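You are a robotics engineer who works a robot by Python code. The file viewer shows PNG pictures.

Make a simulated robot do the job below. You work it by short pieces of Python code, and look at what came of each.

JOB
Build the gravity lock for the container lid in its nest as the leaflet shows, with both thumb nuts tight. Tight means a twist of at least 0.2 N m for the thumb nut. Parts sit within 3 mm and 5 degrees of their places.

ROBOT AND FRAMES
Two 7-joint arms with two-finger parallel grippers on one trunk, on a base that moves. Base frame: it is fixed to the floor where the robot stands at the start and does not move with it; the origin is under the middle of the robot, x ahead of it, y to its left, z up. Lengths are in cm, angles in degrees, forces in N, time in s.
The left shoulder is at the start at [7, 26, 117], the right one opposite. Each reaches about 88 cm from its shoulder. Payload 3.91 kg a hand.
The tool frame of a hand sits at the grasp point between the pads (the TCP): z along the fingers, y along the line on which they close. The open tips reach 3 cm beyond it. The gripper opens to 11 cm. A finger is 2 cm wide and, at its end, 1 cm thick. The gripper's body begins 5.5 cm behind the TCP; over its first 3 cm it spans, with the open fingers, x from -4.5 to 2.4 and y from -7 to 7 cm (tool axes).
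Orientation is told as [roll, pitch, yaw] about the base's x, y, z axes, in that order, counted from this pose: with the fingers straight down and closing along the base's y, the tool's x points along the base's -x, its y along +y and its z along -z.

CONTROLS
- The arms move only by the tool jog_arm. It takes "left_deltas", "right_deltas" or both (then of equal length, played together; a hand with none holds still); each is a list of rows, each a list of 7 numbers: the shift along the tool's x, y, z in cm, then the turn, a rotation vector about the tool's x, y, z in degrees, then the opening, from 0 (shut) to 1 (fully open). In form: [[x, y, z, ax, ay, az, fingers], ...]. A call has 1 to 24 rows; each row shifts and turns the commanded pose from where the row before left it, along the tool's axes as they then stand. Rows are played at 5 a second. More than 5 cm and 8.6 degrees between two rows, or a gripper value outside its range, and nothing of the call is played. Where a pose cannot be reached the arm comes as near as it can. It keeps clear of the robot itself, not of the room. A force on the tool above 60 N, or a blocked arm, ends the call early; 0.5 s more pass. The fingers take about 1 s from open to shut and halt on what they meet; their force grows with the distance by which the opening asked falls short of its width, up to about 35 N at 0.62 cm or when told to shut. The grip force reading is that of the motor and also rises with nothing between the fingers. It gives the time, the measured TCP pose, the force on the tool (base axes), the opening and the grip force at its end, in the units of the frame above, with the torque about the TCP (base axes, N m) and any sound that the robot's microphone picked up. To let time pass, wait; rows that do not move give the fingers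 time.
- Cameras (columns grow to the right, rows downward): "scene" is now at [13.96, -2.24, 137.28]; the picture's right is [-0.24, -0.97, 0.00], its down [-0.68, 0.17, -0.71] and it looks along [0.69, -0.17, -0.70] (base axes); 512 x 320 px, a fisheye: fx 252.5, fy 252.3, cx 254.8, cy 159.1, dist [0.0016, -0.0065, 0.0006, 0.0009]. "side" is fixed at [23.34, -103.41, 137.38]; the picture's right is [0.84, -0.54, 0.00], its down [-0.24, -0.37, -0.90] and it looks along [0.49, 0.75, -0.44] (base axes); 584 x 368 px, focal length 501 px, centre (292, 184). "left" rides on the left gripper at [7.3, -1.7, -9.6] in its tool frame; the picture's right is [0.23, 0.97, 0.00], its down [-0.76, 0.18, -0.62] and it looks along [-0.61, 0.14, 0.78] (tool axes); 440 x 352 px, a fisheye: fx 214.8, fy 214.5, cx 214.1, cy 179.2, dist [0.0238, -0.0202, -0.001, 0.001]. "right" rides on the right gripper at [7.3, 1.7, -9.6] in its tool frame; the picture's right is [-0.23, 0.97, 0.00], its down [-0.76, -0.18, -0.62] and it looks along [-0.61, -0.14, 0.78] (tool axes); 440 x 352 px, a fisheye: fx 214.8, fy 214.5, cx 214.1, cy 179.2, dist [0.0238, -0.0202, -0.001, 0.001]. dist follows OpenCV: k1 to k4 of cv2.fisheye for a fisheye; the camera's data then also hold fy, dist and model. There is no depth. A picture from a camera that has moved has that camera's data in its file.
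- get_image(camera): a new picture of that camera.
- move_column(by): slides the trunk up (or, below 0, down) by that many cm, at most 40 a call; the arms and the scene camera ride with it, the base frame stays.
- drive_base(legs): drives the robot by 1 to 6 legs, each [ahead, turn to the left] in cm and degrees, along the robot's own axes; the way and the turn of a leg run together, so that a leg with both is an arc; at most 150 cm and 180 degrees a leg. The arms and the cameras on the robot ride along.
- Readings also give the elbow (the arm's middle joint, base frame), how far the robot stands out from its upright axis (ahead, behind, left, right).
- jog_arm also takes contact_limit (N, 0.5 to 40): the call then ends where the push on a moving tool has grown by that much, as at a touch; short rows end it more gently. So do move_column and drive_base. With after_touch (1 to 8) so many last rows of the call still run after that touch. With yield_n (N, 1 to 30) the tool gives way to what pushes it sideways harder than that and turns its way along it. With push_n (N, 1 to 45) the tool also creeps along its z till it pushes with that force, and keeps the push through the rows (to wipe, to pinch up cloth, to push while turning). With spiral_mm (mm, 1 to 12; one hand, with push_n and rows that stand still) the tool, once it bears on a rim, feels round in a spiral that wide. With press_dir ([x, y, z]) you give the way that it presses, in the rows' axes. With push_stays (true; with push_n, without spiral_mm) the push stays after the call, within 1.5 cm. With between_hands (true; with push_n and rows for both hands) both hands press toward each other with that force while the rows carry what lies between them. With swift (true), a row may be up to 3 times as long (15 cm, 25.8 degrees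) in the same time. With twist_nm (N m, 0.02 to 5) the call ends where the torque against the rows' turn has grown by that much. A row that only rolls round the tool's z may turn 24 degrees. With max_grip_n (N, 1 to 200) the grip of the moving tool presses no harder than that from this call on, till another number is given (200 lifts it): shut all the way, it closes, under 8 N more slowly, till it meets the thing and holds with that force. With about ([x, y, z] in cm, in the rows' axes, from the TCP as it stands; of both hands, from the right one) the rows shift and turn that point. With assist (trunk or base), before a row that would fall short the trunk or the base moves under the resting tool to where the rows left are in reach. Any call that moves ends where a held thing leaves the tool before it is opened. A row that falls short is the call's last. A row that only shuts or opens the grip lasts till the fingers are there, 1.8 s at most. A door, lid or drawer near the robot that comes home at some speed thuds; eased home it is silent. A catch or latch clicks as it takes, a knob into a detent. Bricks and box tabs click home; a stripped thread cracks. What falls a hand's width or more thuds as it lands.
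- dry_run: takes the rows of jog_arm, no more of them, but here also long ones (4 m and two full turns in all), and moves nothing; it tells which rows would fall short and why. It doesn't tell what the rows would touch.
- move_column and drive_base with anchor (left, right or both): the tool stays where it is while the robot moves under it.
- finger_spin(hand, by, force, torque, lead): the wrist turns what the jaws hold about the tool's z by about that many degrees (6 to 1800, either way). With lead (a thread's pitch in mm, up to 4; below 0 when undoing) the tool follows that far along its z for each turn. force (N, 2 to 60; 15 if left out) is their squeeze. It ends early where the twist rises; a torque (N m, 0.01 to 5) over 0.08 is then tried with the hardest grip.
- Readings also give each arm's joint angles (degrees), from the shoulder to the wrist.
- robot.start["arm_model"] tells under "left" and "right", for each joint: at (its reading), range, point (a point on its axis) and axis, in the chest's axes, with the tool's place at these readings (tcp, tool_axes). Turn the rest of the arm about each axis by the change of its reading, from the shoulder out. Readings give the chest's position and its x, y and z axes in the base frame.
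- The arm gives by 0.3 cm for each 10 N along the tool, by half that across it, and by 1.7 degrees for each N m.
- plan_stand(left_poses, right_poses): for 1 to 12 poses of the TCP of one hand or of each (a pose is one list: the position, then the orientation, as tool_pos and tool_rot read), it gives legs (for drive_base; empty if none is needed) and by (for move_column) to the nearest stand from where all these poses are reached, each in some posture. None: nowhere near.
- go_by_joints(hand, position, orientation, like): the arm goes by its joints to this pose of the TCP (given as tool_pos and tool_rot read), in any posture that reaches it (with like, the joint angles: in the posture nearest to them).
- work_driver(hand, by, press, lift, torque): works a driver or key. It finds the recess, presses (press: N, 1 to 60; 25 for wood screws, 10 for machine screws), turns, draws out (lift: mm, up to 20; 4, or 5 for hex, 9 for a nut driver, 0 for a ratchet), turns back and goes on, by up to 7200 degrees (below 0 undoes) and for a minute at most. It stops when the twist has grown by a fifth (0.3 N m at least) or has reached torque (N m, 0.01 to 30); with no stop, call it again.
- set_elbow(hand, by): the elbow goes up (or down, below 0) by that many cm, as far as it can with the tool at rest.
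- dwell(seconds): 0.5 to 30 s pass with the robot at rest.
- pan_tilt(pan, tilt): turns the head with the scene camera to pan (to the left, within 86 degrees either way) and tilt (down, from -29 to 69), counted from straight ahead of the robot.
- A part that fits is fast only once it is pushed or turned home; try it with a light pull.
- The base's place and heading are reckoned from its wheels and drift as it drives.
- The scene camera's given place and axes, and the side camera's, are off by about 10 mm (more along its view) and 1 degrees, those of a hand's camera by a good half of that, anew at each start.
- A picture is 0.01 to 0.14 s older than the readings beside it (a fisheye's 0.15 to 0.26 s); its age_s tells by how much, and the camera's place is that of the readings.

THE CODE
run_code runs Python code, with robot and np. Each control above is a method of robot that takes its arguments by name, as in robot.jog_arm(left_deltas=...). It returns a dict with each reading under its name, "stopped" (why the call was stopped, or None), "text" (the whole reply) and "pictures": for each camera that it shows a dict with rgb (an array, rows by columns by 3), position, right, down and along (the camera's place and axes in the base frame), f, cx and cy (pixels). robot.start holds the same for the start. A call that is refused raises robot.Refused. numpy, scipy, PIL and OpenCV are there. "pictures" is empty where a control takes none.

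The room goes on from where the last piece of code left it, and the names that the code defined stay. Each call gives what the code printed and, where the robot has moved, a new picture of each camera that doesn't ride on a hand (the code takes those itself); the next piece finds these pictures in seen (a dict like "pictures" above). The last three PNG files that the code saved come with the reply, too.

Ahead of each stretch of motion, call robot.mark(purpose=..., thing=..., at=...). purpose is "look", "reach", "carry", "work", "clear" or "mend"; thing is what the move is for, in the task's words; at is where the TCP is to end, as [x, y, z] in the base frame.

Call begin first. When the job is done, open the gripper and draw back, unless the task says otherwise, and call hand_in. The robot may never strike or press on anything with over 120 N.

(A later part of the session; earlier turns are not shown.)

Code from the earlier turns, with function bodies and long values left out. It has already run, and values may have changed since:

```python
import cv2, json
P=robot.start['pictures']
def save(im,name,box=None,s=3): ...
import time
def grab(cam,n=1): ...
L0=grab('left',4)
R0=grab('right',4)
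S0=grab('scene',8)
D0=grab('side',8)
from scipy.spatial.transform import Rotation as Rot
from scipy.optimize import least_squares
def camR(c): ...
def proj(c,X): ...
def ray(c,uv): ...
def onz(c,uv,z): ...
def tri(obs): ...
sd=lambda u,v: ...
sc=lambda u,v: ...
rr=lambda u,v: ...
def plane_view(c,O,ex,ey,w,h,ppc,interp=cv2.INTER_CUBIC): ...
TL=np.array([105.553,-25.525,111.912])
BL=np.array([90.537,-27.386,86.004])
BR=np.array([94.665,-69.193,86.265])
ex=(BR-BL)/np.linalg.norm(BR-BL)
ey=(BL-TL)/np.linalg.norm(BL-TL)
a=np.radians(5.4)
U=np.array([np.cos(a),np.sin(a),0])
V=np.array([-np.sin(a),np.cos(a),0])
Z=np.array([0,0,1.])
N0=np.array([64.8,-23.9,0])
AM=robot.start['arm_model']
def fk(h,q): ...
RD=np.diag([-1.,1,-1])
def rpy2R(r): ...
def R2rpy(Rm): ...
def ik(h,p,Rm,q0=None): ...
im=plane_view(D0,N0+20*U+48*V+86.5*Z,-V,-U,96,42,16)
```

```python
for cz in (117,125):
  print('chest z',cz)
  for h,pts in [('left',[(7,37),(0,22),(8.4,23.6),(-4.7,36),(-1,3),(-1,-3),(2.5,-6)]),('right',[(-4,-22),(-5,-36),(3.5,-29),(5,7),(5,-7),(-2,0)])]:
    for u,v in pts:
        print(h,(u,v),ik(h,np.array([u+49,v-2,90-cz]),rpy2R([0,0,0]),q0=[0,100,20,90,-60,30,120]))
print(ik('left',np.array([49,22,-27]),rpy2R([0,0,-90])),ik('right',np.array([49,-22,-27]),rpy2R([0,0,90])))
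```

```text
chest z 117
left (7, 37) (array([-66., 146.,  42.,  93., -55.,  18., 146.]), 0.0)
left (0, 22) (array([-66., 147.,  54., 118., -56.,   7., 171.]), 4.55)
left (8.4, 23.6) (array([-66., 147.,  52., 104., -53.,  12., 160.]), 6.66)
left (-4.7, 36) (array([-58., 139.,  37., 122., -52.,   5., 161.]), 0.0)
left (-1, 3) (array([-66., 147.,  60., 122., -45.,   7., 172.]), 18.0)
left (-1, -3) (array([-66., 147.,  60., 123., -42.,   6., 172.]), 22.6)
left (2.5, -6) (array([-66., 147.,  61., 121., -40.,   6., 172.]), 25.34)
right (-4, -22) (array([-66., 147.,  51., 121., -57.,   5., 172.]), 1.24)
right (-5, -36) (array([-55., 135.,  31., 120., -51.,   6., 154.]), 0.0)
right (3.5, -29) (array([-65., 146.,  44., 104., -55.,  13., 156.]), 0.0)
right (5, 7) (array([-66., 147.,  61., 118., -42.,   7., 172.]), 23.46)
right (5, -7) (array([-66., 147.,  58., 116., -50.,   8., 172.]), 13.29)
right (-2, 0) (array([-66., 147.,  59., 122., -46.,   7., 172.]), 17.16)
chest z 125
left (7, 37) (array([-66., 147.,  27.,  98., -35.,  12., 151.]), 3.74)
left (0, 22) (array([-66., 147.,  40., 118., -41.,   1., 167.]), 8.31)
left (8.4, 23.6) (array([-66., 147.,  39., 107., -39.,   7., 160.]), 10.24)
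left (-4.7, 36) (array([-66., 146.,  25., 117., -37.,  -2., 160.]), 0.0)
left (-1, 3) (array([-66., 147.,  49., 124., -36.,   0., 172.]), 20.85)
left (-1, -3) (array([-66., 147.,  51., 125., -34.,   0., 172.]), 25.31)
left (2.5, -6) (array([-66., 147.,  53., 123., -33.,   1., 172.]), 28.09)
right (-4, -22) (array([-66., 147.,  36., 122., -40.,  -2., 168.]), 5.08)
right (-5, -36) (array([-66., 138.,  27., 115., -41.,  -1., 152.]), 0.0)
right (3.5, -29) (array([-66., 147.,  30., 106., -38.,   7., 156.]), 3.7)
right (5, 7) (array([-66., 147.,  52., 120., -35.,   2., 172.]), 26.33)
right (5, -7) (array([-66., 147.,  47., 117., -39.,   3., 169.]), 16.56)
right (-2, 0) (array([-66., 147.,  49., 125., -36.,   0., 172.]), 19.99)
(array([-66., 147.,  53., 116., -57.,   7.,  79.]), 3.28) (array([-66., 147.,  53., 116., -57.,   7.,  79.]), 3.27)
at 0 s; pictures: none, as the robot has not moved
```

```python
rng=np.random.default_rng(0)
def ikall(h,p,Rm,n=8):
    rg=np.array(AM[h]['range']);out=[]
    for i in range(n):
        q,e=ik(h,p,Rm,rng.uniform(rg[:,0],rg[:,1]))
        if e<0.1 and not any(np.abs(q-o).max()<15 for o in out): out.append(q)
    return out
t0=time.time()
for cz in (110,117,130,140):
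    for u,v in [(7,37),(0,22),(-1,-3)]:
        print(cz,(u,v),ikall('left',np.array([u+49,v-2,90-cz]),rpy2R([0,0,-45]),6))
print(time.time()-t0)
print(robot.dry_run(left_deltas=[[-5,-20,20,0,0,0,1],[0,-25,0,0,0,0,1]])['text'])
```

```text
110 (7, 37) [array([-57., 147.,  41.,  94., -58.,  25., 101.])]
110 (0, 22) []
110 (-1, -3) []
117 (7, 37) [array([ 107.,   38., -123.,   91.,  -67.,   13.,   96.]), array([113., -13., 135.,  94.,  50.,  20., 146.])]
117 (0, 22) [array([ 108.,   26., -120.,  111.,  -64.,    7.,  128.])]
117 (-1, -3) [array([ 104.,  -10., -113.,   87.,  -66.,   15.,  142.])]
130 (7, 37) [array([  86.,   38., -114.,   81.,  -64.,    1.,   89.]), array([ 96., -12., 134.,  84.,  48.,  10., 151.])]
130 (0, 22) [array([  88.,   25., -116.,  100.,  -64.,   -7.,  119.])]
130 (-1, -3) [array([  85.,  -11., -113.,   75.,  -68.,    1.,  131.]), array([  28.,  -15.,  -42.,   83.,   21., -115.,  -20.])]
140 (7, 37) [array([  70.,   34., -104.,   65.,  -61.,   -5.,   77.]), array([ 82.,  -9., 134.,  70.,  45.,   7., 158.])]
140 (0, 22) [array([  71.,   24., -109.,   86.,  -62.,  -15.,  106.]), array([  15.,    2.,  -18.,   91.,   24., -106.,  -51.])]
140 (-1, -3) [array([ 23., -16., -35.,  70.,   5., -98., -12.]), array([  67.,  -12., -105.,   55.,  -69.,  -13.,  113.])]
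7.454620361328125
left hand would fall short: row 1, 2 (row 1: joint 1, 2 at its end (1 is at the shoulder); short by 2.2 cm and 0.0 degrees; another posture of the arm reaches the last pose; with assist the robot looks for a place from which the rows are in reach)
at 0 s; pictures: scene, side
```

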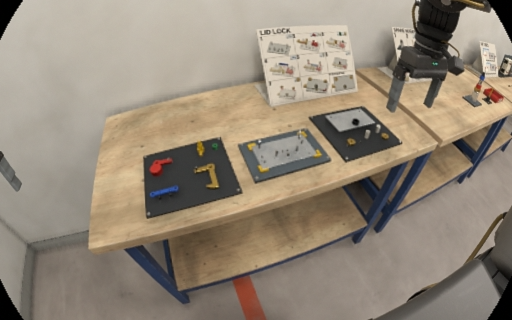

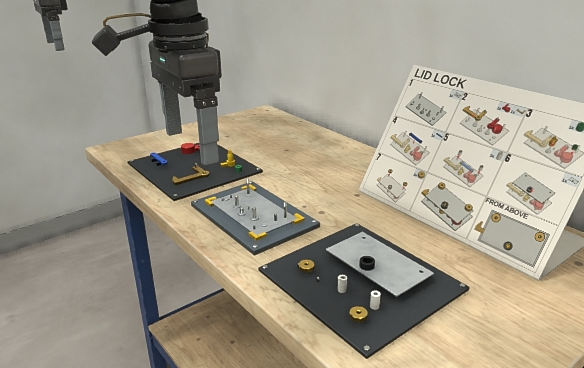

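```python
Q0=[100,20,-115,100,-64,5,100]
for cz in (117,125):
  print('chest z',cz)
  for h,pts in [('left',[(7,37),(0,22),(-4.7,36),(-1,3),(2.5,-6)]),('right',[(-4,-22),(-5,-36),(5,7),(5,-7),(-2,0)])]:
    for u,v in pts:
        yw=-90 if h=='left' else 90
        print(h,(u,v),[ik(h,np.array([u+49,v,z-cz]),rpy2R([0,0,yw]),q0=Q0) for z in (89,100)])
```

```text
chest z 117
left (7, 37) [(array([ 106.,   40., -123.,   89.,  -67.,   12.,   48.]), 0.0), (array([ 122.,   38., -130.,   91.,  -70.,   24.,   49.]), 0.0)]
left (0, 22) [(array([ 107.,   28., -121.,  111.,  -64.,    6.,   80.]), 0.0), (array([ 123.,   28., -122.,  113.,  -65.,   20.,   82.]), 0.0)]
left (-4.7, 36) [(array([ 110.,   51., -123.,  119.,  -69.,    2.,   65.]), 0.0), (array([ 129.,   50., -128.,  121.,  -72.,   18.,   66.]), 0.0)]
left (-1, 3) [(array([ 105.,    1., -117.,   99.,  -62.,   11.,   97.]), 0.0), (array([ 120.,    2., -115.,  101.,  -61.,   25.,   99.]), 0.0)]
left (2.5, -6) [(array([ 103.,  -13., -116.,   76.,  -64.,   19.,   90.]), 0.0), (array([ 118.,  -13., -117.,   78.,  -63.,   33.,   93.]), 0.0)]
right (-4, -22) [(array([ 108.,   30., -121.,  120.,  -64.,    3.,   87.]), 0.0), (array([ 124.,   30., -120.,  123.,  -65.,   18.,   89.]), 0.0)]
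right (-5, -36) [(array([ 110.,   52., -123.,  120.,  -69.,    2.,   65.]), 0.0), (array([ 130.,   50., -128.,  122.,  -72.,   17.,   67.]), 0.0)]
right (5, 7) [(array([ 102.,  -16., -118.,   66.,  -65.,   23.,   84.]), 0.0), (array([ 117.,  -16., -120.,   69.,  -63.,   37.,   87.]), 0.0)]
right (5, -7) [(array([ 104.,    5., -119.,   89.,  -63.,   15.,   84.]), 0.0), (array([ 119.,    5., -120.,   91.,  -62.,   28.,   85.]), 0.0)]
right (-2, 0) [(array([ 105.,   -3., -116.,   97.,  -62.,   12.,  100.]), 0.0), (array([ 120.,   -2., -114.,  100.,  -61.,   26.,  102.]), 0.0)]
chest z 125
left (7, 37) [(array([  93.,   40., -117.,   84.,  -65.,    5.,   44.]), 0.0), (array([ 110.,   40., -125.,   91.,  -68.,   15.,   49.]), 0.0)]
left (0, 22) [(array([  95.,   28., -119.,  105.,  -63.,   -3.,   75.]), 0.0), (array([ 111.,   28., -121.,  112.,  -64.,   10.,   81.]), 0.0)]
left (-4.7, 36) [(array([  94.,   51., -118.,  113.,  -66.,   -7.,   60.]), 0.0), (array([ 115.,   51., -125.,  121.,  -70.,    6.,   66.]), 0.0)]
left (-1, 3) [(array([  94.,    1., -117.,   93.,  -63.,    2.,   92.]), 0.0), (array([ 110.,    2., -116.,  100.,  -62.,   15.,   98.]), 0.0)]
left (2.5, -6) [(array([  91.,  -14., -116.,   68.,  -66.,   10.,   84.]), 0.0), (array([ 107.,  -13., -116.,   77.,  -64.,   23.,   91.]), 0.0)]
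right (-4, -22) [(array([  95.,   30., -119.,  114.,  -63.,   -7.,   82.]), 0.0), (array([ 112.,   30., -121.,  122.,  -64.,    7.,   88.]), 0.0)]
right (-5, -36) [(array([  94.,   52., -118.,  114.,  -66.,   -7.,   60.]), 0.0), (array([ 115.,   51., -125.,  121.,  -70.,    6.,   66.]), 0.0)]
right (5, 7) [(array([  90.,  -17., -117.,   57.,  -67.,   14.,   77.]), 0.0), (array([ 106.,  -16., -119.,   67.,  -64.,   27.,   85.]), 0.0)]
right (5, -7) [(array([  93.,    5., -118.,   83.,  -63.,    7.,   79.]), 0.0), (array([ 108.,    5., -119.,   90.,  -63.,   18.,   85.]), 0.0)]
right (-2, 0) [(array([  93.,   -3., -116.,   91.,  -64.,    3.,   94.]), 0.0), (array([ 109.,   -2., -115.,   99.,  -62.,   15.,  101.]), 0.0)]
at 0 s; pictures: none, as the robot has not moved
```

```python
goal=N0-49*U
d=goal[:2]-np.array([.25,.32]);hd=np.degrees(np.arctan2(d[1],d[0]))
robot.mark(purpose="reach",thing="the nest on the bench",at=[float(x) for x in goal+44.6*U-44.9*V+114.9*Z])
r=robot.drive_base(legs=[[0,float(hd-.2)],[float(np.linalg.norm(d)),0],[0,float(5.4-hd)]]);print(r['text'])
r=robot.pan_tilt(pan=0,tilt=52);print(r['text']);ST=r
S1=grab('scene',6);L1=grab('left',4);R1=grab('right',4);D1=grab('side',6)
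save(S1,'a.png',None,3);save(L1,'b.png',None,2.5);save(R1,'c.png',None,2.5)
```

```text
t: 7.9
left_tool_pos: [54.3, 18.29, 114.06]
left_tool_rot: [0.1, 0.0, 6.8]
left_force: [0.3, 0.6, 0.2]
left_ft_torque: [-0.01, 0.02, 0.02]
left_grip_width: 11.01
left_grasp_force: 0.1
left_joint angles: [-19.1, 138.5, 25.4, 111.9, -67.8, 40.3, 139.5]
left_elbow: [29.6, 23.59, 143.53]
right_tool_pos: [66.23, -67.63, 114.92]
right_tool_rot: [0.0, 0.0, 6.9]
right_force: [1.0, -0.1, -0.3]
right_ft_torque: [-0.01, 0.0, 0.04]
right_grip_width: 11.02
right_grasp_force: 0.0
right_joint angles: [-20.1, 140.1, 22.1, 104.8, -68.4, 42.3, 132.4]
right_elbow: [42.21, -75.03, 143.75]
trunk travel left (down, up): [-68.0, 26.0]
robot x, y, heading: [16.54, -28.65, 7.1]
stands out: [50.2, 28.4, 58.3, 57.7]
chest position: [16.43, -28.62, 116.98]
chest axes: [[0.9929, 0.1186, 0.0], [-0.1186, 0.9929, 0.0005], [0.0001, -0.0005, 1.0]]
head pan, tilt: [-14.0, 44.8]
t: 9.1
left_tool_pos: [54.33, 18.31, 114.03]
left_tool_rot: [0.1, 0.0, 6.8]
left_force: [-0.1, -0.4, 0.6]
left_ft_torque: [-0.01, -0.02, 0.01]
left_grip_width: 11.01
left_grasp_force: 0.1
left_joint angles: [-19.1, 138.5, 25.4, 111.9, -67.8, 40.3, 139.5]
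left_elbow: [29.41, 23.56, 143.77]
right_tool_pos: [66.21, -67.62, 114.93]
right_tool_rot: [0.0, 0.0, 6.8]
right_force: [0.3, 0.6, 0.4]
right_ft_torque: [0.02, -0.02, 0.01]
right_grip_width: 11.02
right_grasp_force: 0.1
right_joint angles: [-20.1, 140.1, 22.1, 104.7, -68.4, 42.3, 132.4]
right_elbow: [41.99, -75.28, 143.54]
trunk travel left (down, up): [-68.0, 26.0]
robot x, y, heading: [16.54, -28.65, 7.1]
stands out: [50.3, 28.4, 58.4, 57.6]
chest position: [16.43, -28.58, 116.98]
chest axes: [[0.993, 0.1177, -0.0001], [-0.1177, 0.993, 0.0001], [0.0001, -0.0001, 1.0]]
head pan, tilt: [0.1, 52.0]
at 9 s; pictures: scene, side, a.png, b.png, c.png
```

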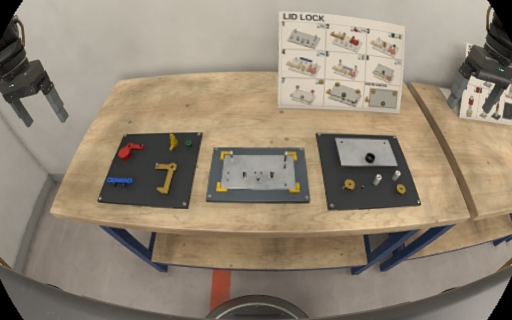

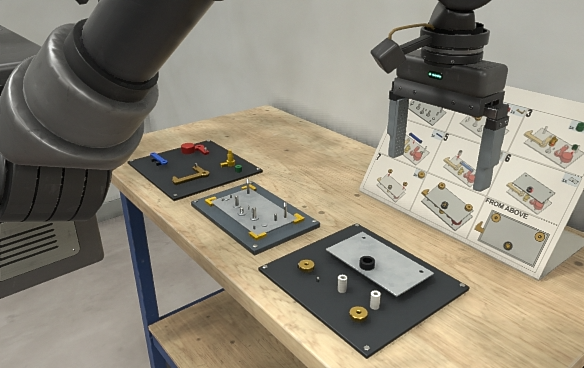

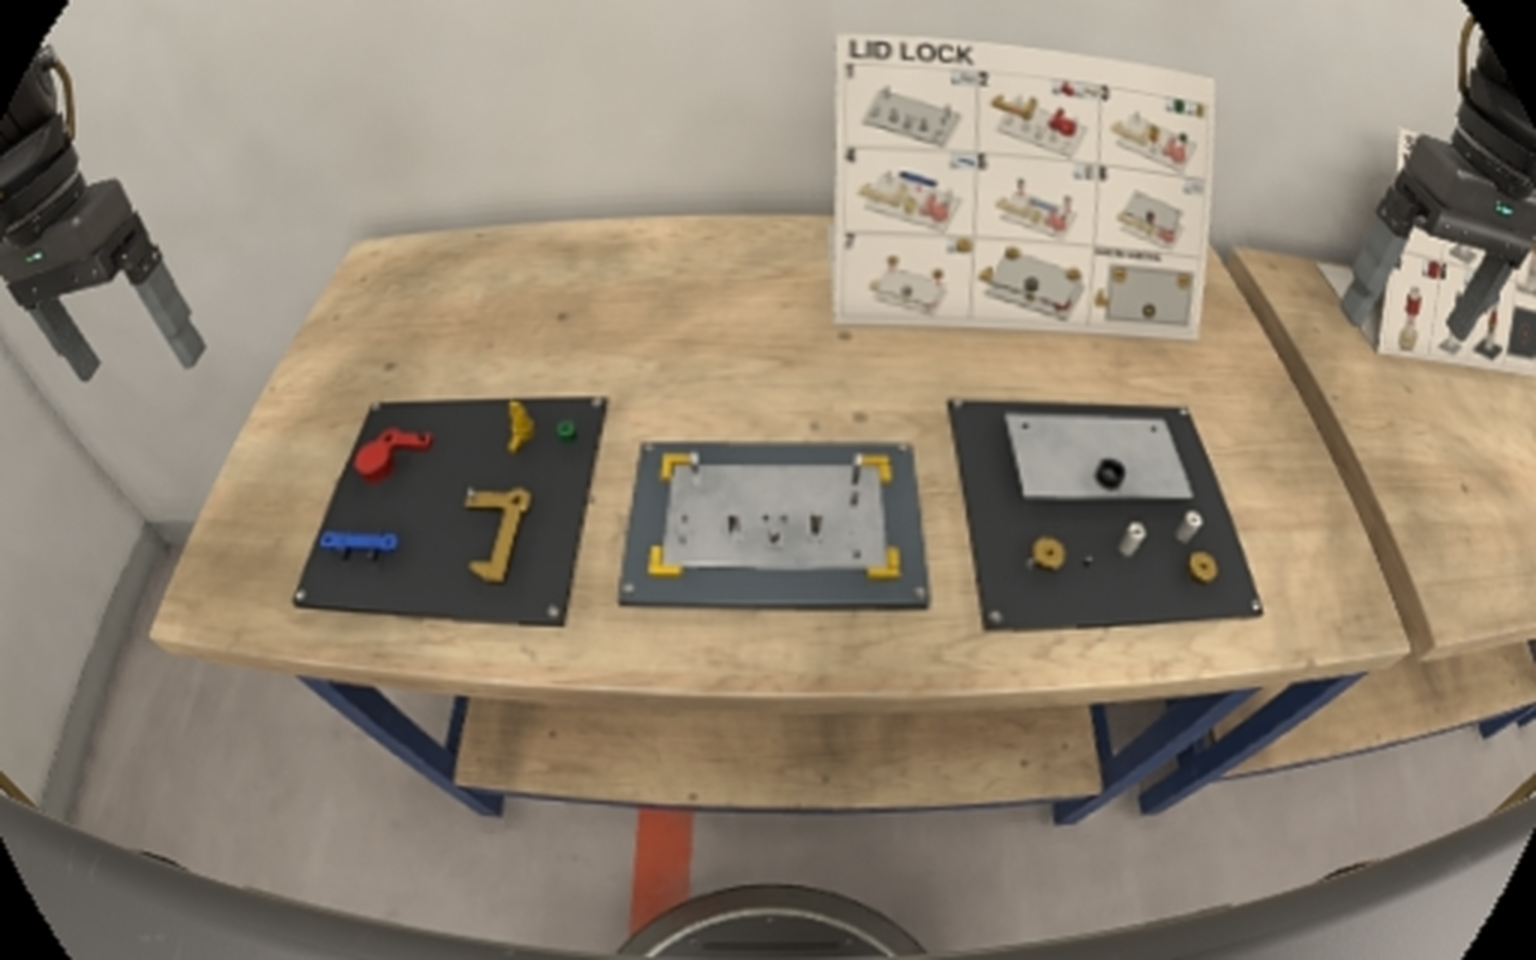

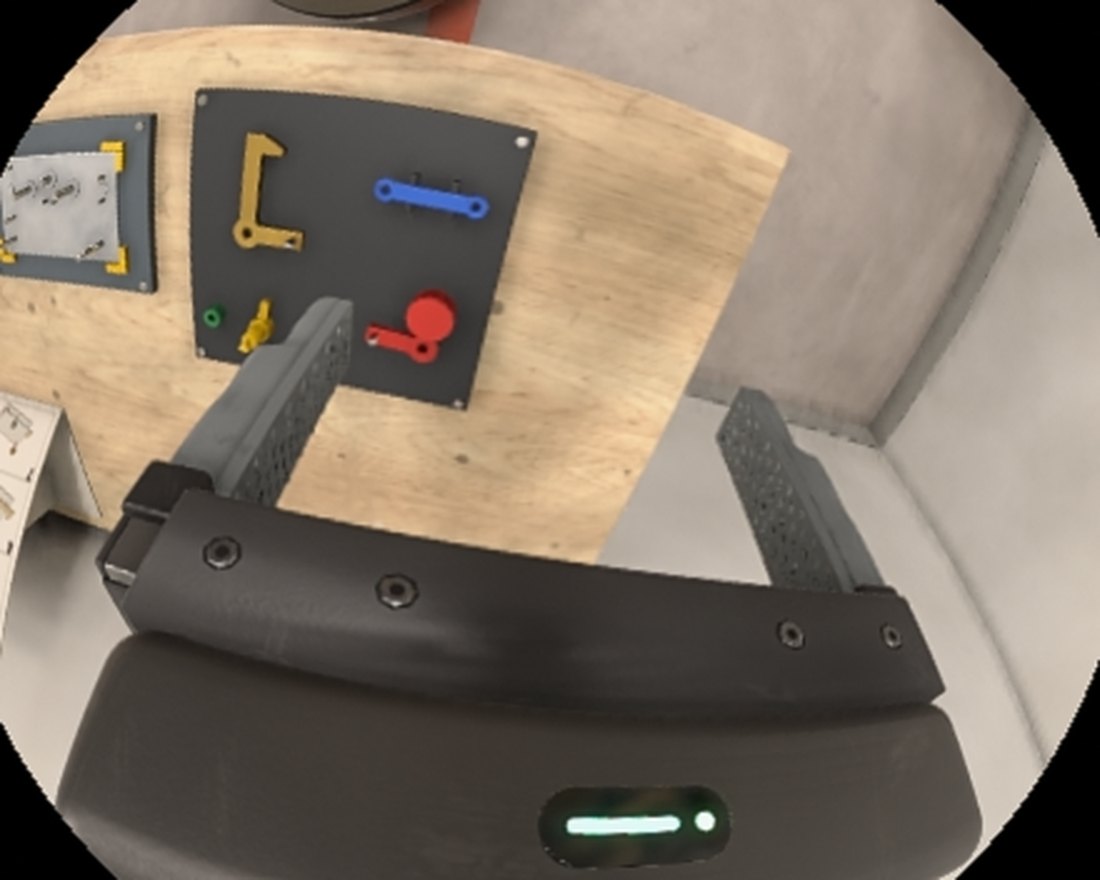

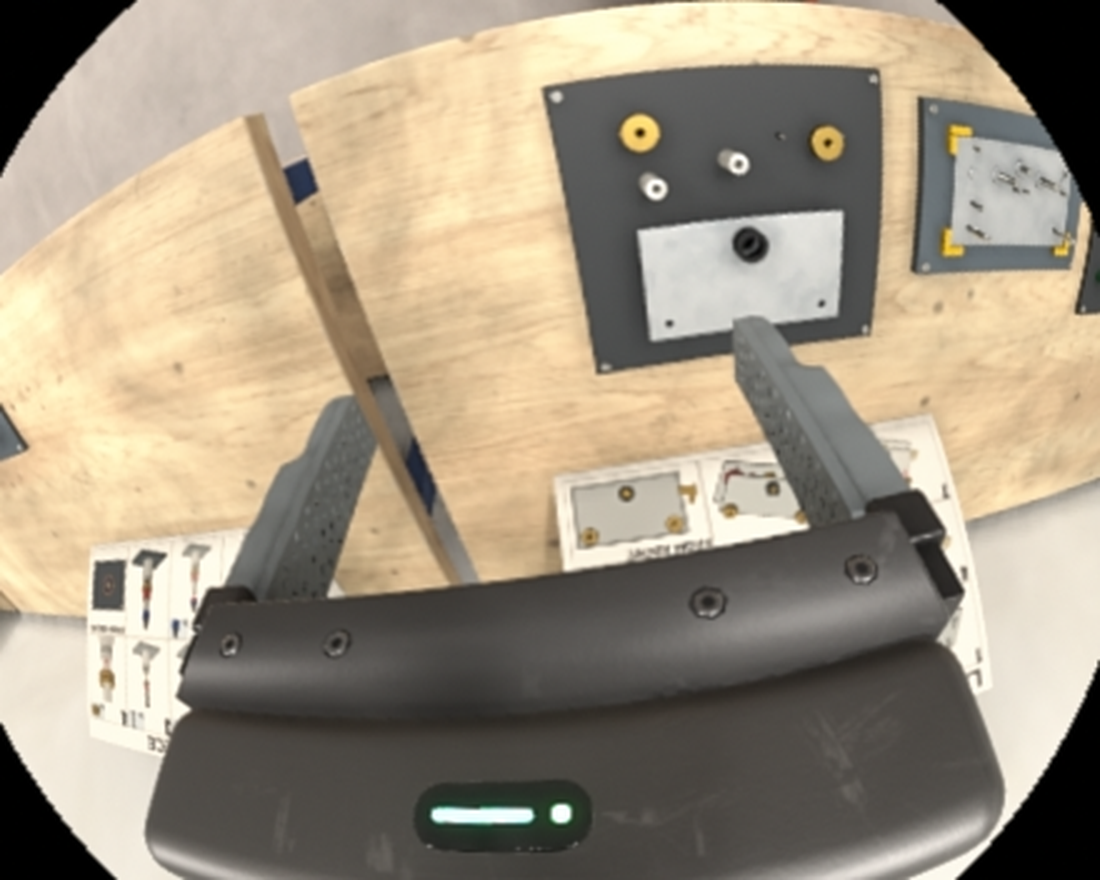

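```python
s3=lambda u,v:(u/3-.5,v/3-.5)
s25=lambda u,v:(u/2.5-.5,v/2.5-.5)
for n,o in [('Ltray FL',[(S1,s3(301,595)),(L1,s25(522,142))]),('Ltray FR',[(S1,s3(553,611)),(L1,s25(203,99))]),('Ltray BR',[(S1,s3(597,403)),(L1,s25(201,352))]),('Ltray BL',[(S1,s3(376,407)),(L1,s25(458,404))]),
 ('nest FL',[(S1,s3(628,588)),(L1,s25(139,126))]),('nest BL',[(S1,s3(650,447)),(L1,s25(143,286))]),('nest FR',[(S1,s3(920,592)),(R1,s25(934,108))]),('nest BR',[(S1,s3(905,448)),(R1,s25(926,267))]),
 ('Rtray FL',[(S1,s3(995,616)),(R1,s25(873,78))]),('Rtray FR',[(S1,s3(1256,605)),(R1,s25(556,96))]),('Rtray BL',[(S1,s3(957,403)),(R1,s25(867,329))]),('Rtray BR',[(S1,s3(1183,411)),(R1,s25(605,367))]),
 ('leaf BL',[(S1,s3(833,323)),(R1,s25(931,414))]),('leaf BR',[(S1,s3(1198,339)),(R1,s25(555,476))])]:
    print(n,tri(o))
CH=np.array(ST['chest position']);CR=np.array(ST['chest axes']).T
def ikb(h,p,Rm,q0=Q0): return ik(h,CR.T@(np.asarray(p)-CH),CR.T@Rm,q0)
def fkb(h,q):
    p,Rm,pts=fk(h,q);return CR@p+CH,CR@Rm,[CR@x+CH for x in pts]
def pose(r,h): return np.array(r[h+'_tool_pos'],float),rpy2R(r[h+'_tool_rot'])
HC={}
for h,c in (('left',L1),('right',R1)):
    p,Rm=pose(ST,h);print(h,Rm.T@(c['position']-p),(Rm.T@camR(c)).T.ravel())
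    p,Rm=pose(robot.start,h);c=P[h];print(h,Rm.T@(c['position']-p),(Rm.T@camR(c)).T.ravel())
```

```text
Ltray FL (array([51.61 , 16.293, 85.32 ]), [array([-0.3,  0.4]), array([-0.5,  0.6])])
Ltray FR (array([53.71 , -7.611, 85.946]), [array([-0.6,  1.3]), array([-1. ,  1.5])])
Ltray BR (array([75.43 , -5.672, 86.075]), [array([-0.2,  0.7]), array([-0.3,  0.8])])
Ltray BL (array([73.478, 18.212, 85.596]), [array([-0. ,  0.1]), array([-0. ,  0.2])])
nest FL (array([ 56.248, -13.168,  86.517]), [array([-0.5,  1.3]), array([-0.9,  1.5])])
nest BL (array([ 70.238, -11.939,  86.424]), [array([-0.4,  1.3]), array([-0.7,  1.5])])
nest FR (array([ 58.916, -35.419,  86.154]), [array([0.3, 0.6]), array([0.4, 0.7])])
nest BR (array([ 73.135, -34.11 ,  86.142]), [array([0.3, 1. ]), array([0.6, 1.1])])
Rtray FL (array([ 57.499, -41.435,  85.801]), [array([0.4, 0.7]), array([0.6, 0.9])])
Rtray FR (array([ 59.683, -65.552,  86.477]), [array([0.2, 0.2]), array([0.4, 0.4])])
Rtray BL (array([ 79.57 , -39.159,  85.76 ]), [array([0.3, 1.3]), array([0.7, 1.5])])
Rtray BR (array([ 81.665, -63.397,  86.249]), [array([0.6, 1.4]), array([1.2, 1.9])])
leaf BL (array([ 90.615, -26.796,  84.759]), [array([0.2, 1. ]), array([0.4, 1.1])])
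leaf BR (array([ 93.103, -68.545,  86.598]), [array([0.6, 1.9]), array([1.3, 2.5])])
left [ 7.074 -1.537 -9.413] [ 0.227  0.974  0.002 -0.762  0.179 -0.622 -0.606  0.14   0.783]
left [ 7.15 -1.74 -9.51] [ 0.228  0.974  0.001 -0.762  0.179 -0.623 -0.606  0.141  0.783]
right [ 7.214  1.666 -9.72 ] [-0.227  0.974 -0.    -0.762 -0.178 -0.622 -0.606 -0.141  0.783]
right [ 7.2   1.83 -9.67] [-0.228  0.974  0.001 -0.761 -0.178 -0.623 -0.607 -0.143  0.782]
at 9 s; pictures: none, as the robot has not moved
```

```python
from scipy.spatial.transform import Slerp
from scipy.ndimage import gaussian_filter1d
def orth(M):
    u,s,vt=np.linalg.svd(M);return u@vt
HC={'left':[np.array([7.2,-1.7,-9.55]),orth(np.array([[.228,.974,0],[-.762,.179,-.6225],[-.606,.141,.783]]).T)],
    'right':[np.array([7.25,1.7,-9.65]),orth(np.array([[-.228,.974,0],[-.762,-.178,-.6225],[-.606,-.142,.783]]).T)]}
GR={'left':1.,'right':1.}
def mkrows(p0,R0,g0,wps,v=4.0,w=8.0,blend=0.8):
    # wps: list of (p,R,g[,v]); smooth path through them
    Ps=[np.asarray(p0,float)];Rs=[R0];Gs=[g0];T=[0.]
    for wp in wps:
        p=Ps[-1] if wp[0] is None else np.asarray(wp[0],float);Rm=Rs[-1] if wp[1] is None else wp[1];g=Gs[-1] if len(wp)<3 or wp[2] is None else wp[2]
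        vv=wp[3] if len(wp)>3 else v
        T.append(T[-1]+max(np.linalg.norm(p-Ps[-1])/vv,np.degrees(Rot.from_matrix(Rs[-1].T@Rm).magnitude())/w,0.3))
        Ps.append(p);Rs.append(Rm);Gs.append(g)
    tot=T[-1];n=int(np.ceil(tot+1.0)) if tot>1 else 1
    sp=np.ones(n)
    if n>2: sp[0]=sp[-1]=.5
    ts=np.minimum(np.cumsum(sp)/sp.sum()*tot,tot)
    sl=Slerp(T,Rot.from_matrix(Rs));Ps=np.array(Ps)
    rows=[];pp,RR=Ps[0],R0
    for t in ts:
        b=min(blend,t,tot-t);tt=np.linspace(t-b,t+b,9)
        p=np.array([np.interp(tt,T,Ps[:,k]).mean() for k in range(3)]);Rm=sl(t).as_matrix()
        rows.append([float(x) for x in np.r_[RR.T@(p-pp),np.degrees(Rot.from_matrix(RR.T@Rm).as_rotvec()),np.interp(t,T,Gs)]]);pp,RR=p,Rm
    return rows
def brief(r,h):
    print('t',r['t'],h,'pos',r[h+'_tool_pos'],'rot',r[h+'_tool_rot'],'F',r[h+'_force'],'T',r[h+'_ft_torque'],'w',r[h+'_grip_width'],'gf',r[h+'_grasp_force'],'q',r.get(h+'_joint angles'),'chest z',r['chest position'][2],'stopped:',r['stopped'])
    for k in r:
        if k not in ST0 : print('   ',k,':',r[k])
ST0=set(ST.keys())
def jog(h,rows,**kw):
    global ST
    for i in range(0,len(rows),24):
        r=robot.jog_arm(**{h+'_deltas':rows[i:i+24]},**kw);ST=r;GR[h]=rows[i:i+24][-1][6]
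        if r['stopped']: break
    brief(r,h);return r
def go(h,wps,dry=False,v=4.0,w=8.0,blend=0.8,**kw):
    p,Rm=pose(ST,h);rows=mkrows(p,Rm,GR[h],wps,v,w,blend)
    if dry:
        if len(rows)>24: rows=mkrows(p,Rm,GR[h],[x[:3] for x in wps],v*2.5,w*2.5,blend/2.5)
        print(len(rows),robot.dry_run(**{h+'_deltas':rows})['text']);return rows
    return jog(h,rows,**kw)
def mark(pur,thing,at): robot.mark(purpose=pur,thing=thing,at=[round(float(x),2) for x in at])
lex=-V;ley=-.5*U-.866*Z;ln=.866*U-.5*Z;LTL=np.array([90.6,-26.9,85.5])-30*ley
def leafpose(x,y,dist=17.5,tilt=12):
    Rm=np.array([ley,V,ln]).T@Rot.from_euler('y',tilt,degrees=True).as_matrix()
    cam=LTL+x*lex+y*ley-dist*ln
    return cam-Rm@HC['right'][0],orth(Rm)
pA,RA=leafpose(33,17);pB,RB=leafpose(10,17)
print(pA,R2rpy(RA),pB,np.linalg.det(RA),'tip gap',(LTL-(pA+RA@[-1,0,3]))@ln)
go('right',[(pA,RA,1),(pB,RB,1)],dry=True)
print(ikb('right',pA,RA,ST['right_joint angles']),ikb('right',pB,RB,ST['right_joint angles']),ikb('right',pA,RA),ikb('right',pB,RB))
```

```text
[ 97.218 -61.129 104.439] [  0.    -47.999   5.4  ] [ 95.053 -38.231 104.439] 1.0000000000000007 tip gap 3.410942179330802
16 right hand would fall short: row 12, 13, 14, 15, 16 (row 12: joint 1, 2 at its end (1 is at the shoulder); short by 0.4 cm and 0.0 degrees; another posture of the arm reaches the last pose; with assist the robot looks for a place from which the rows are in reach)
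(array([-63., 140.,  46.,  76., -32.,  -5., 132.]), 0.0) (array([-66., 147.,  61.,  93., -41., -21., 145.]), 7.65) (array([ 91.,  46., -79.,  71., -56., -22., 107.]), 0.0) (array([ 94.,  22., -84.,  73., -65., -35., 131.]), 0.0)
at 9 s; pictures: scene, side
```

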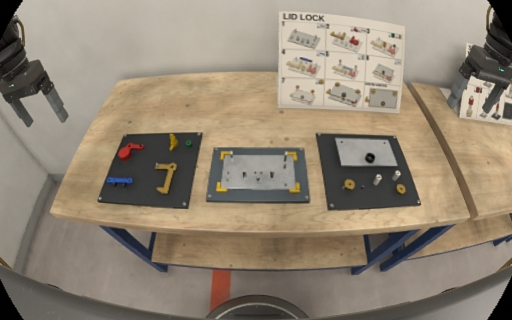

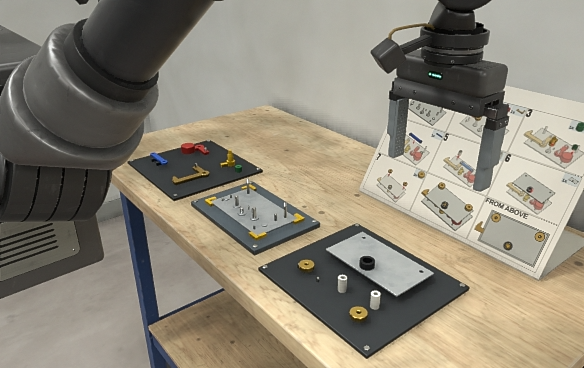

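```python
q0=np.array(ST['right_joint angles'])
for pm,rp in [([78,-65,114],[0,-40,5.4]),([72,-66,118],[0,-48,5.4])]:
    q1,e=ikb('right',pm,rpy2R(rp));print(q1,e)
    for s in np.linspace(0,1,9):
        p,Rm,pts=fkb('right',q0+(q1-q0)*s);print(p,R2rpy(Rm).round(0),pts[3].round(0))
q0=np.array(ST['left_joint angles'])
for pm,rp in [([62,6,106],[0,0,-84.6])]:
    q1,e=ikb('left',pm,rpy2R(rp));print(q1,e)
    for s in np.linspace(0,1,9):
        p,Rm,pts=fkb('left',q0+(q1-q0)*s);print(p,R2rpy(Rm).round(0),pts[3].round(0))
```

```text
[ 133.   62. -112.  111.  -72.   -6.  139.] 0.0
[ 66.208 -67.693 115.014] [-0. -0.  7.] [ 42. -75. 144.]
[ 62.715 -77.922 116.282] [  4. -10.  -8.] [ 33. -82. 142.]
[ 59.589 -83.951 113.012] [ 11. -14. -20.] [ 27. -87. 136.]
[ 59.307 -85.159 107.505] [ 20. -15. -26.] [ 26. -90. 128.]
[ 62.192 -82.192 102.795] [ 26. -15. -27.] [ 28. -91. 122.]
[ 66.89  -76.7   100.947] [ 28. -17. -22.] [ 33. -91. 118.]
[ 71.701 -70.778 102.458] [ 26. -23. -15.] [ 39. -89. 118.]
[ 75.565 -66.363 106.889] [ 16. -31.  -6.] [ 44. -87. 123.]
[ 78.023 -64.794 113.853] [  0. -40.   5.] [ 46. -84. 130.]
[ 143.   70. -109.  125.  -78.   -8.  145.] 0.0
[ 66.208 -67.693 115.014] [-0. -0.  7.] [ 42. -75. 144.]
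[ 62.06  -77.466 117.023] [  2. -10.  -8.] [ 33. -81. 142.]
[ 58.329 -83.17  114.581] [  9. -15. -19.] [ 26. -86. 137.]
[ 57.457 -84.375 109.949] [ 17. -17. -25.] [ 24. -89. 129.]
[ 59.736 -81.777 106.08 ] [ 24. -19. -26.] [ 25. -91. 123.]
[ 63.799 -76.909 104.952] [ 27. -23. -23.] [ 30. -91. 119.]
[ 67.901 -71.627 107.003] [ 24. -29. -16.] [ 35. -90. 119.]
[ 70.879 -67.609 111.684] [ 16. -39.  -7.] [ 40. -89. 122.]
[ 72.187 -66.006 118.337] [ -0. -49.   5.] [ 41. -87. 129.]
[ 133.   35. -127.  111.  -69.   28.   68.] 0.0
[ 54.206  18.433 114.077] [0. 0. 7.] [ 30.  23. 144.]
[ 48.55   26.379 113.093] [-9. -6. 13.] [ 20.  29. 139.]
[ 45.544  28.63  107.742] [-21.  -9.  14.] [ 15.  33. 131.]
[ 46.901  25.579 101.668] [-32. -14.   8.] [ 15.  35. 122.]
[51.07  18.871 97.953] [-38. -20.  -5.] [ 21.  36. 116.]
[55.32  11.075 97.255] [-36. -26. -25.] [ 29.  35. 115.]
[58.201  5.067 98.47 ] [-25. -27. -50.] [ 37.  32. 119.]
[ 60.168   3.148 100.958] [-10. -18. -72.] [ 43.  27. 127.]
[ 61.901   6.129 105.988] [  0.   0. -85.] [ 43.  21. 138.]
at 9 s; pictures: none, as the robot has not moved
```

```python
SH={}
def shot(h,name,n=5):
    c=grab(h,n);c['hand']=h;c['tp'],c['tR']=pose(ST,h);c['w']=ST[h+'_grip_width'];c['given']=(c['position'].copy(),camR(c));SH[name]=c;return c
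for nm,c,h in (('L1',L1,'left'),('R1',R1,'right')):
    c['hand']=h;c['tp'],c['tR']=pose(ST,h);c['w']=11;c['given']=(c['position'].copy(),camR(c));SH[nm]=c
mark('look','leaflet',pA)
try:
    r=robot.go_by_joints(hand='right',position=[78,-65,111],orientation=[0,-36,5.4],like=[125,62,-108,110,-70,-8,135]);ST=r;brief(r,'right')
    shot('right','R2')
    go('right',[(pA,RA,1)]);print(pA)
    c=shot('right','R3',8)
    save(c,'a.png',None,2.5)
    save(plane_view(c,LTL+12*lex,lex,ley,32,30,48,cv2.INTER_LANCZOS4),'b.png',None,1)
except robot.Refused as e: print(e)
```

```text
t 14.5 right pos [77.95, -65.05, 111.04] rot [0.3, -35.9, 5.2] F [0.1, 0.6, 0.1] T [-0.01, 0.03, -0.01] w 11.02 gf 0.1 q [126.8, 62.2, -107.7, 109.5, -74.4, -5.6, 137.8] chest z 116.98 stopped: None
t 16.6 right pos [97.36, -61.54, 104.52] rot [0.0, -48.0, 5.4] F [0.0, 0.7, -0.1] T [0.01, -0.01, 0.01] w 11.02 gf 0.0 q [106.4, 44.6, -110.3, 73.6, -43.6, -11.2, 119.9] chest z 116.98 stopped: None
    right joints allow a turn about the tool's z of : [60.0, -310.0]
[ 97.218 -61.129 104.439]
at 17 s; pictures: scene, side, a.png, b.png
```

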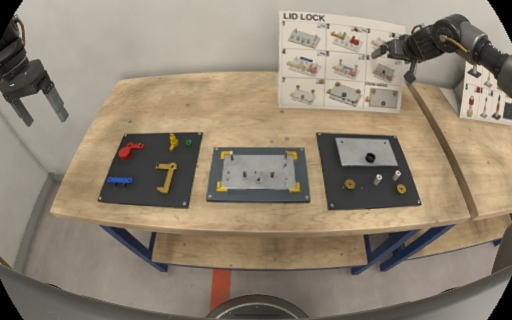

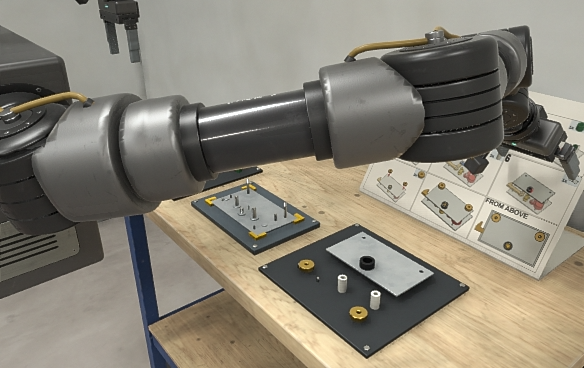

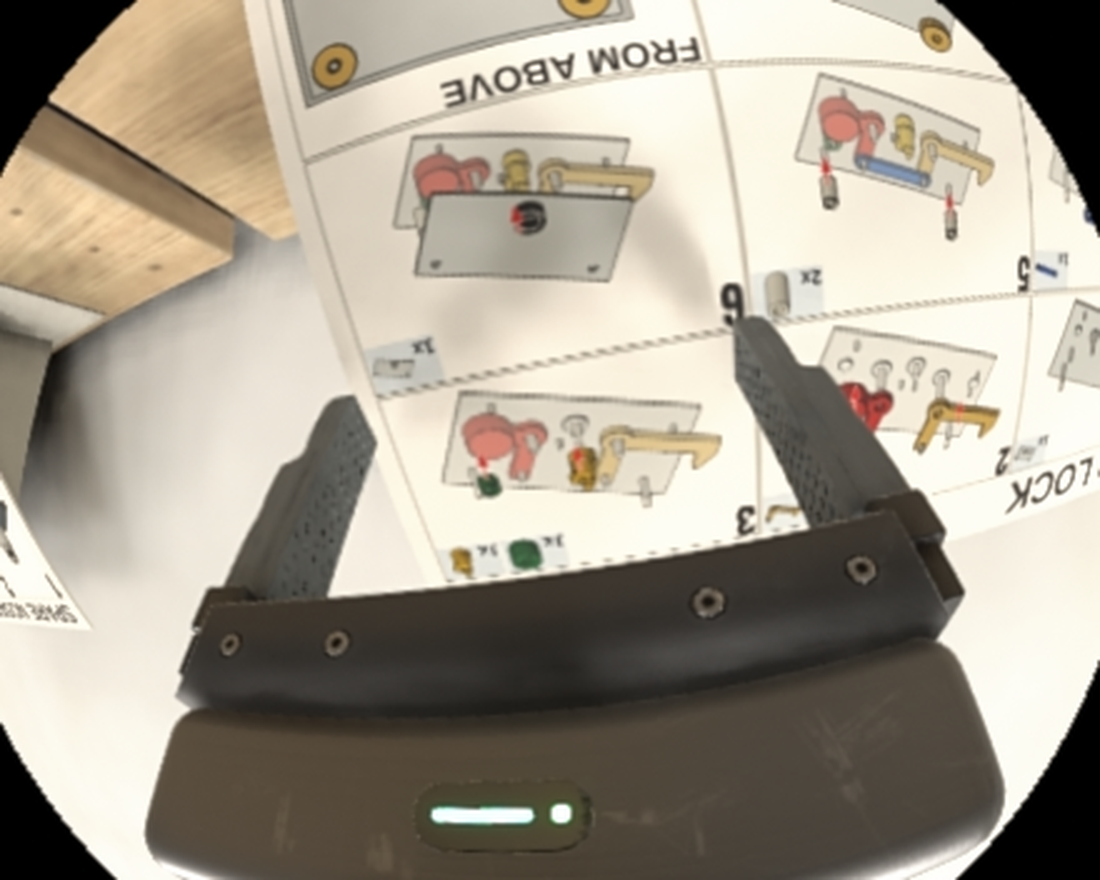

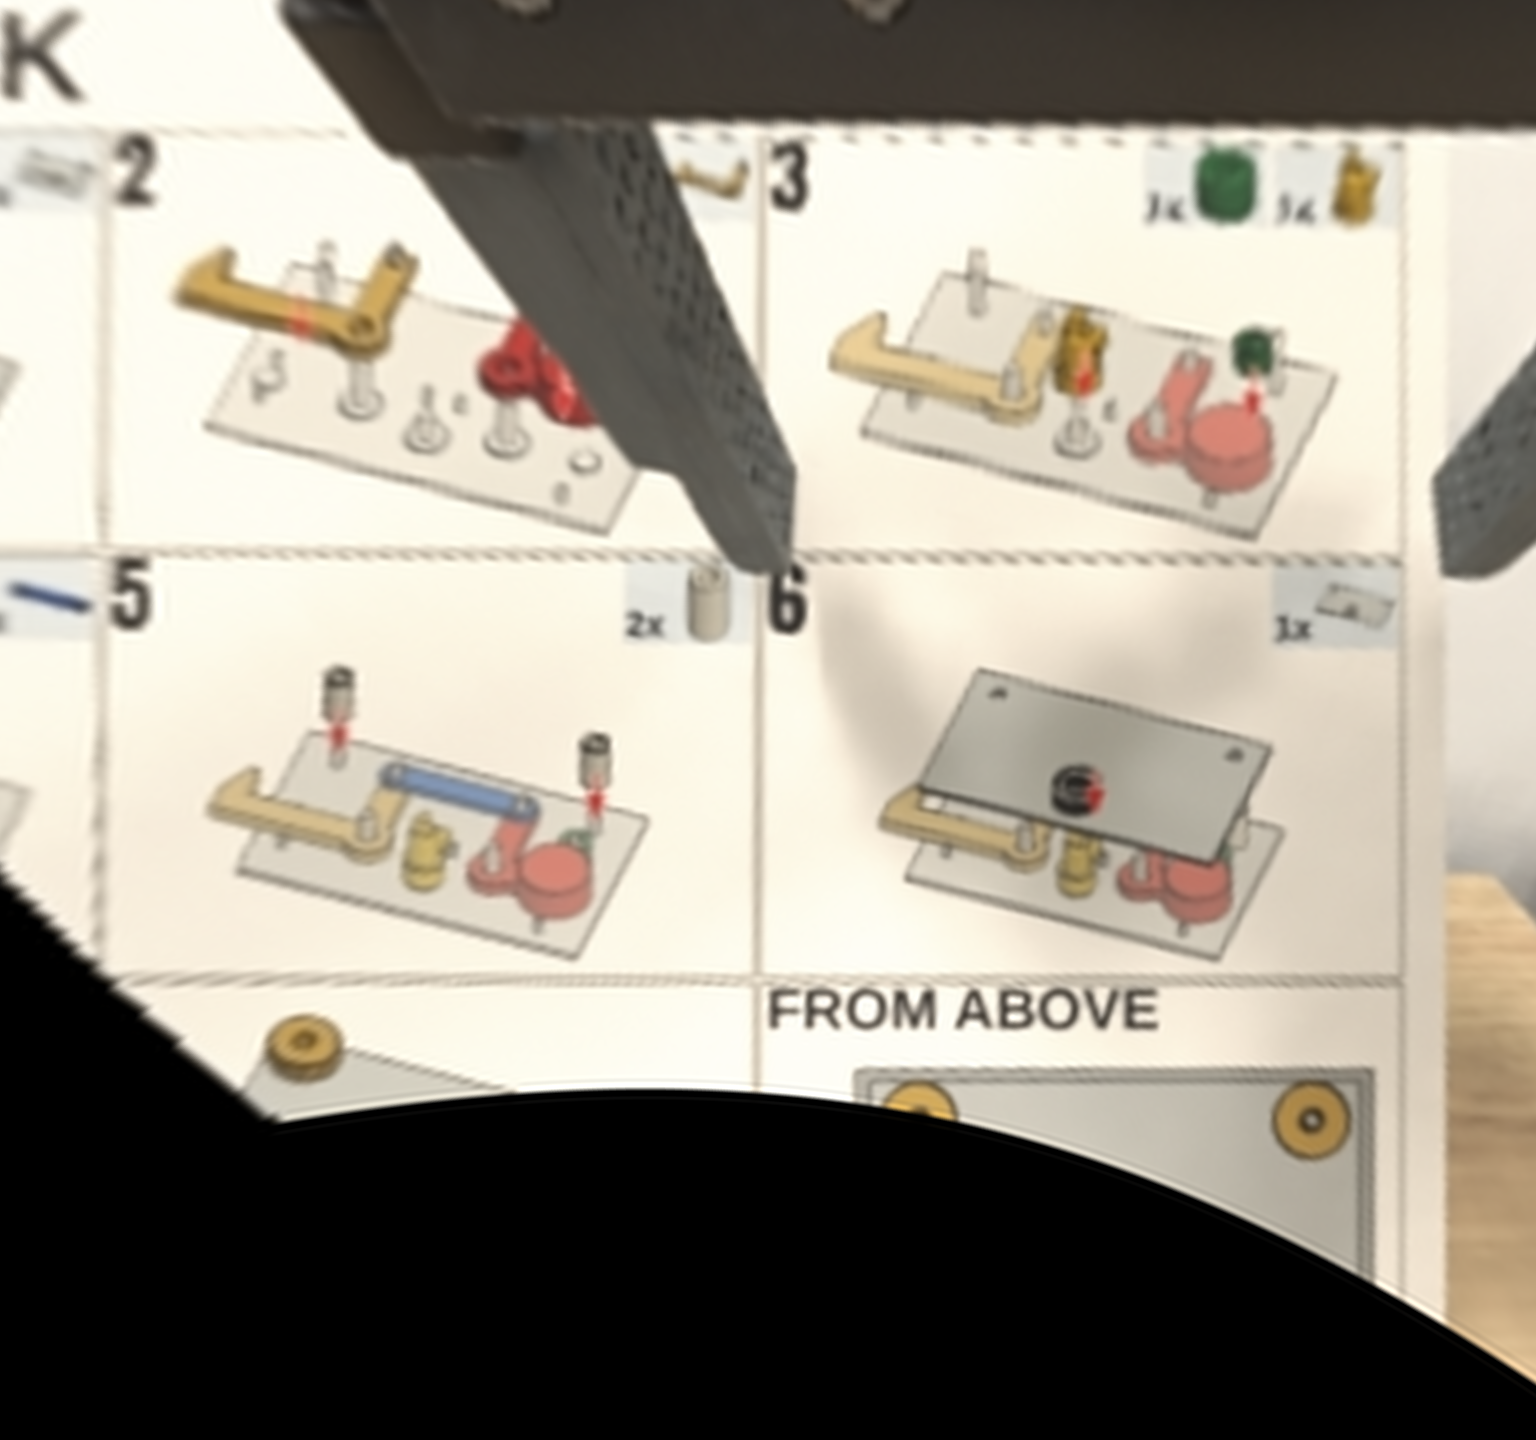

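```python
c=SH['R3']
def sharp(c,a=0.8,s=1.0):
    d=dict(c);im=np.asarray(c['rgb'],np.float32);d['rgb']=np.clip(im+a*(im-cv2.GaussianBlur(im,(0,0),s)),0,255);return d
cs=sharp(c,1.0)
save(plane_view(cs,LTL+15.5*lex+13*ley,lex,ley,11,7.5,130,cv2.INTER_LANCZOS4),'a.png',None,1)
save(plane_view(cs,LTL+29*lex+13*ley,lex,ley,11,7.5,130,cv2.INTER_LANCZOS4),'b.png',None,1)
save(plane_view(cs,LTL+29*lex+2.5*ley,lex,ley,12.5,9,120,cv2.INTER_LANCZOS4),'c.png',None,1)
```

```text
at 17 s; pictures: a.png, b.png, c.png
```

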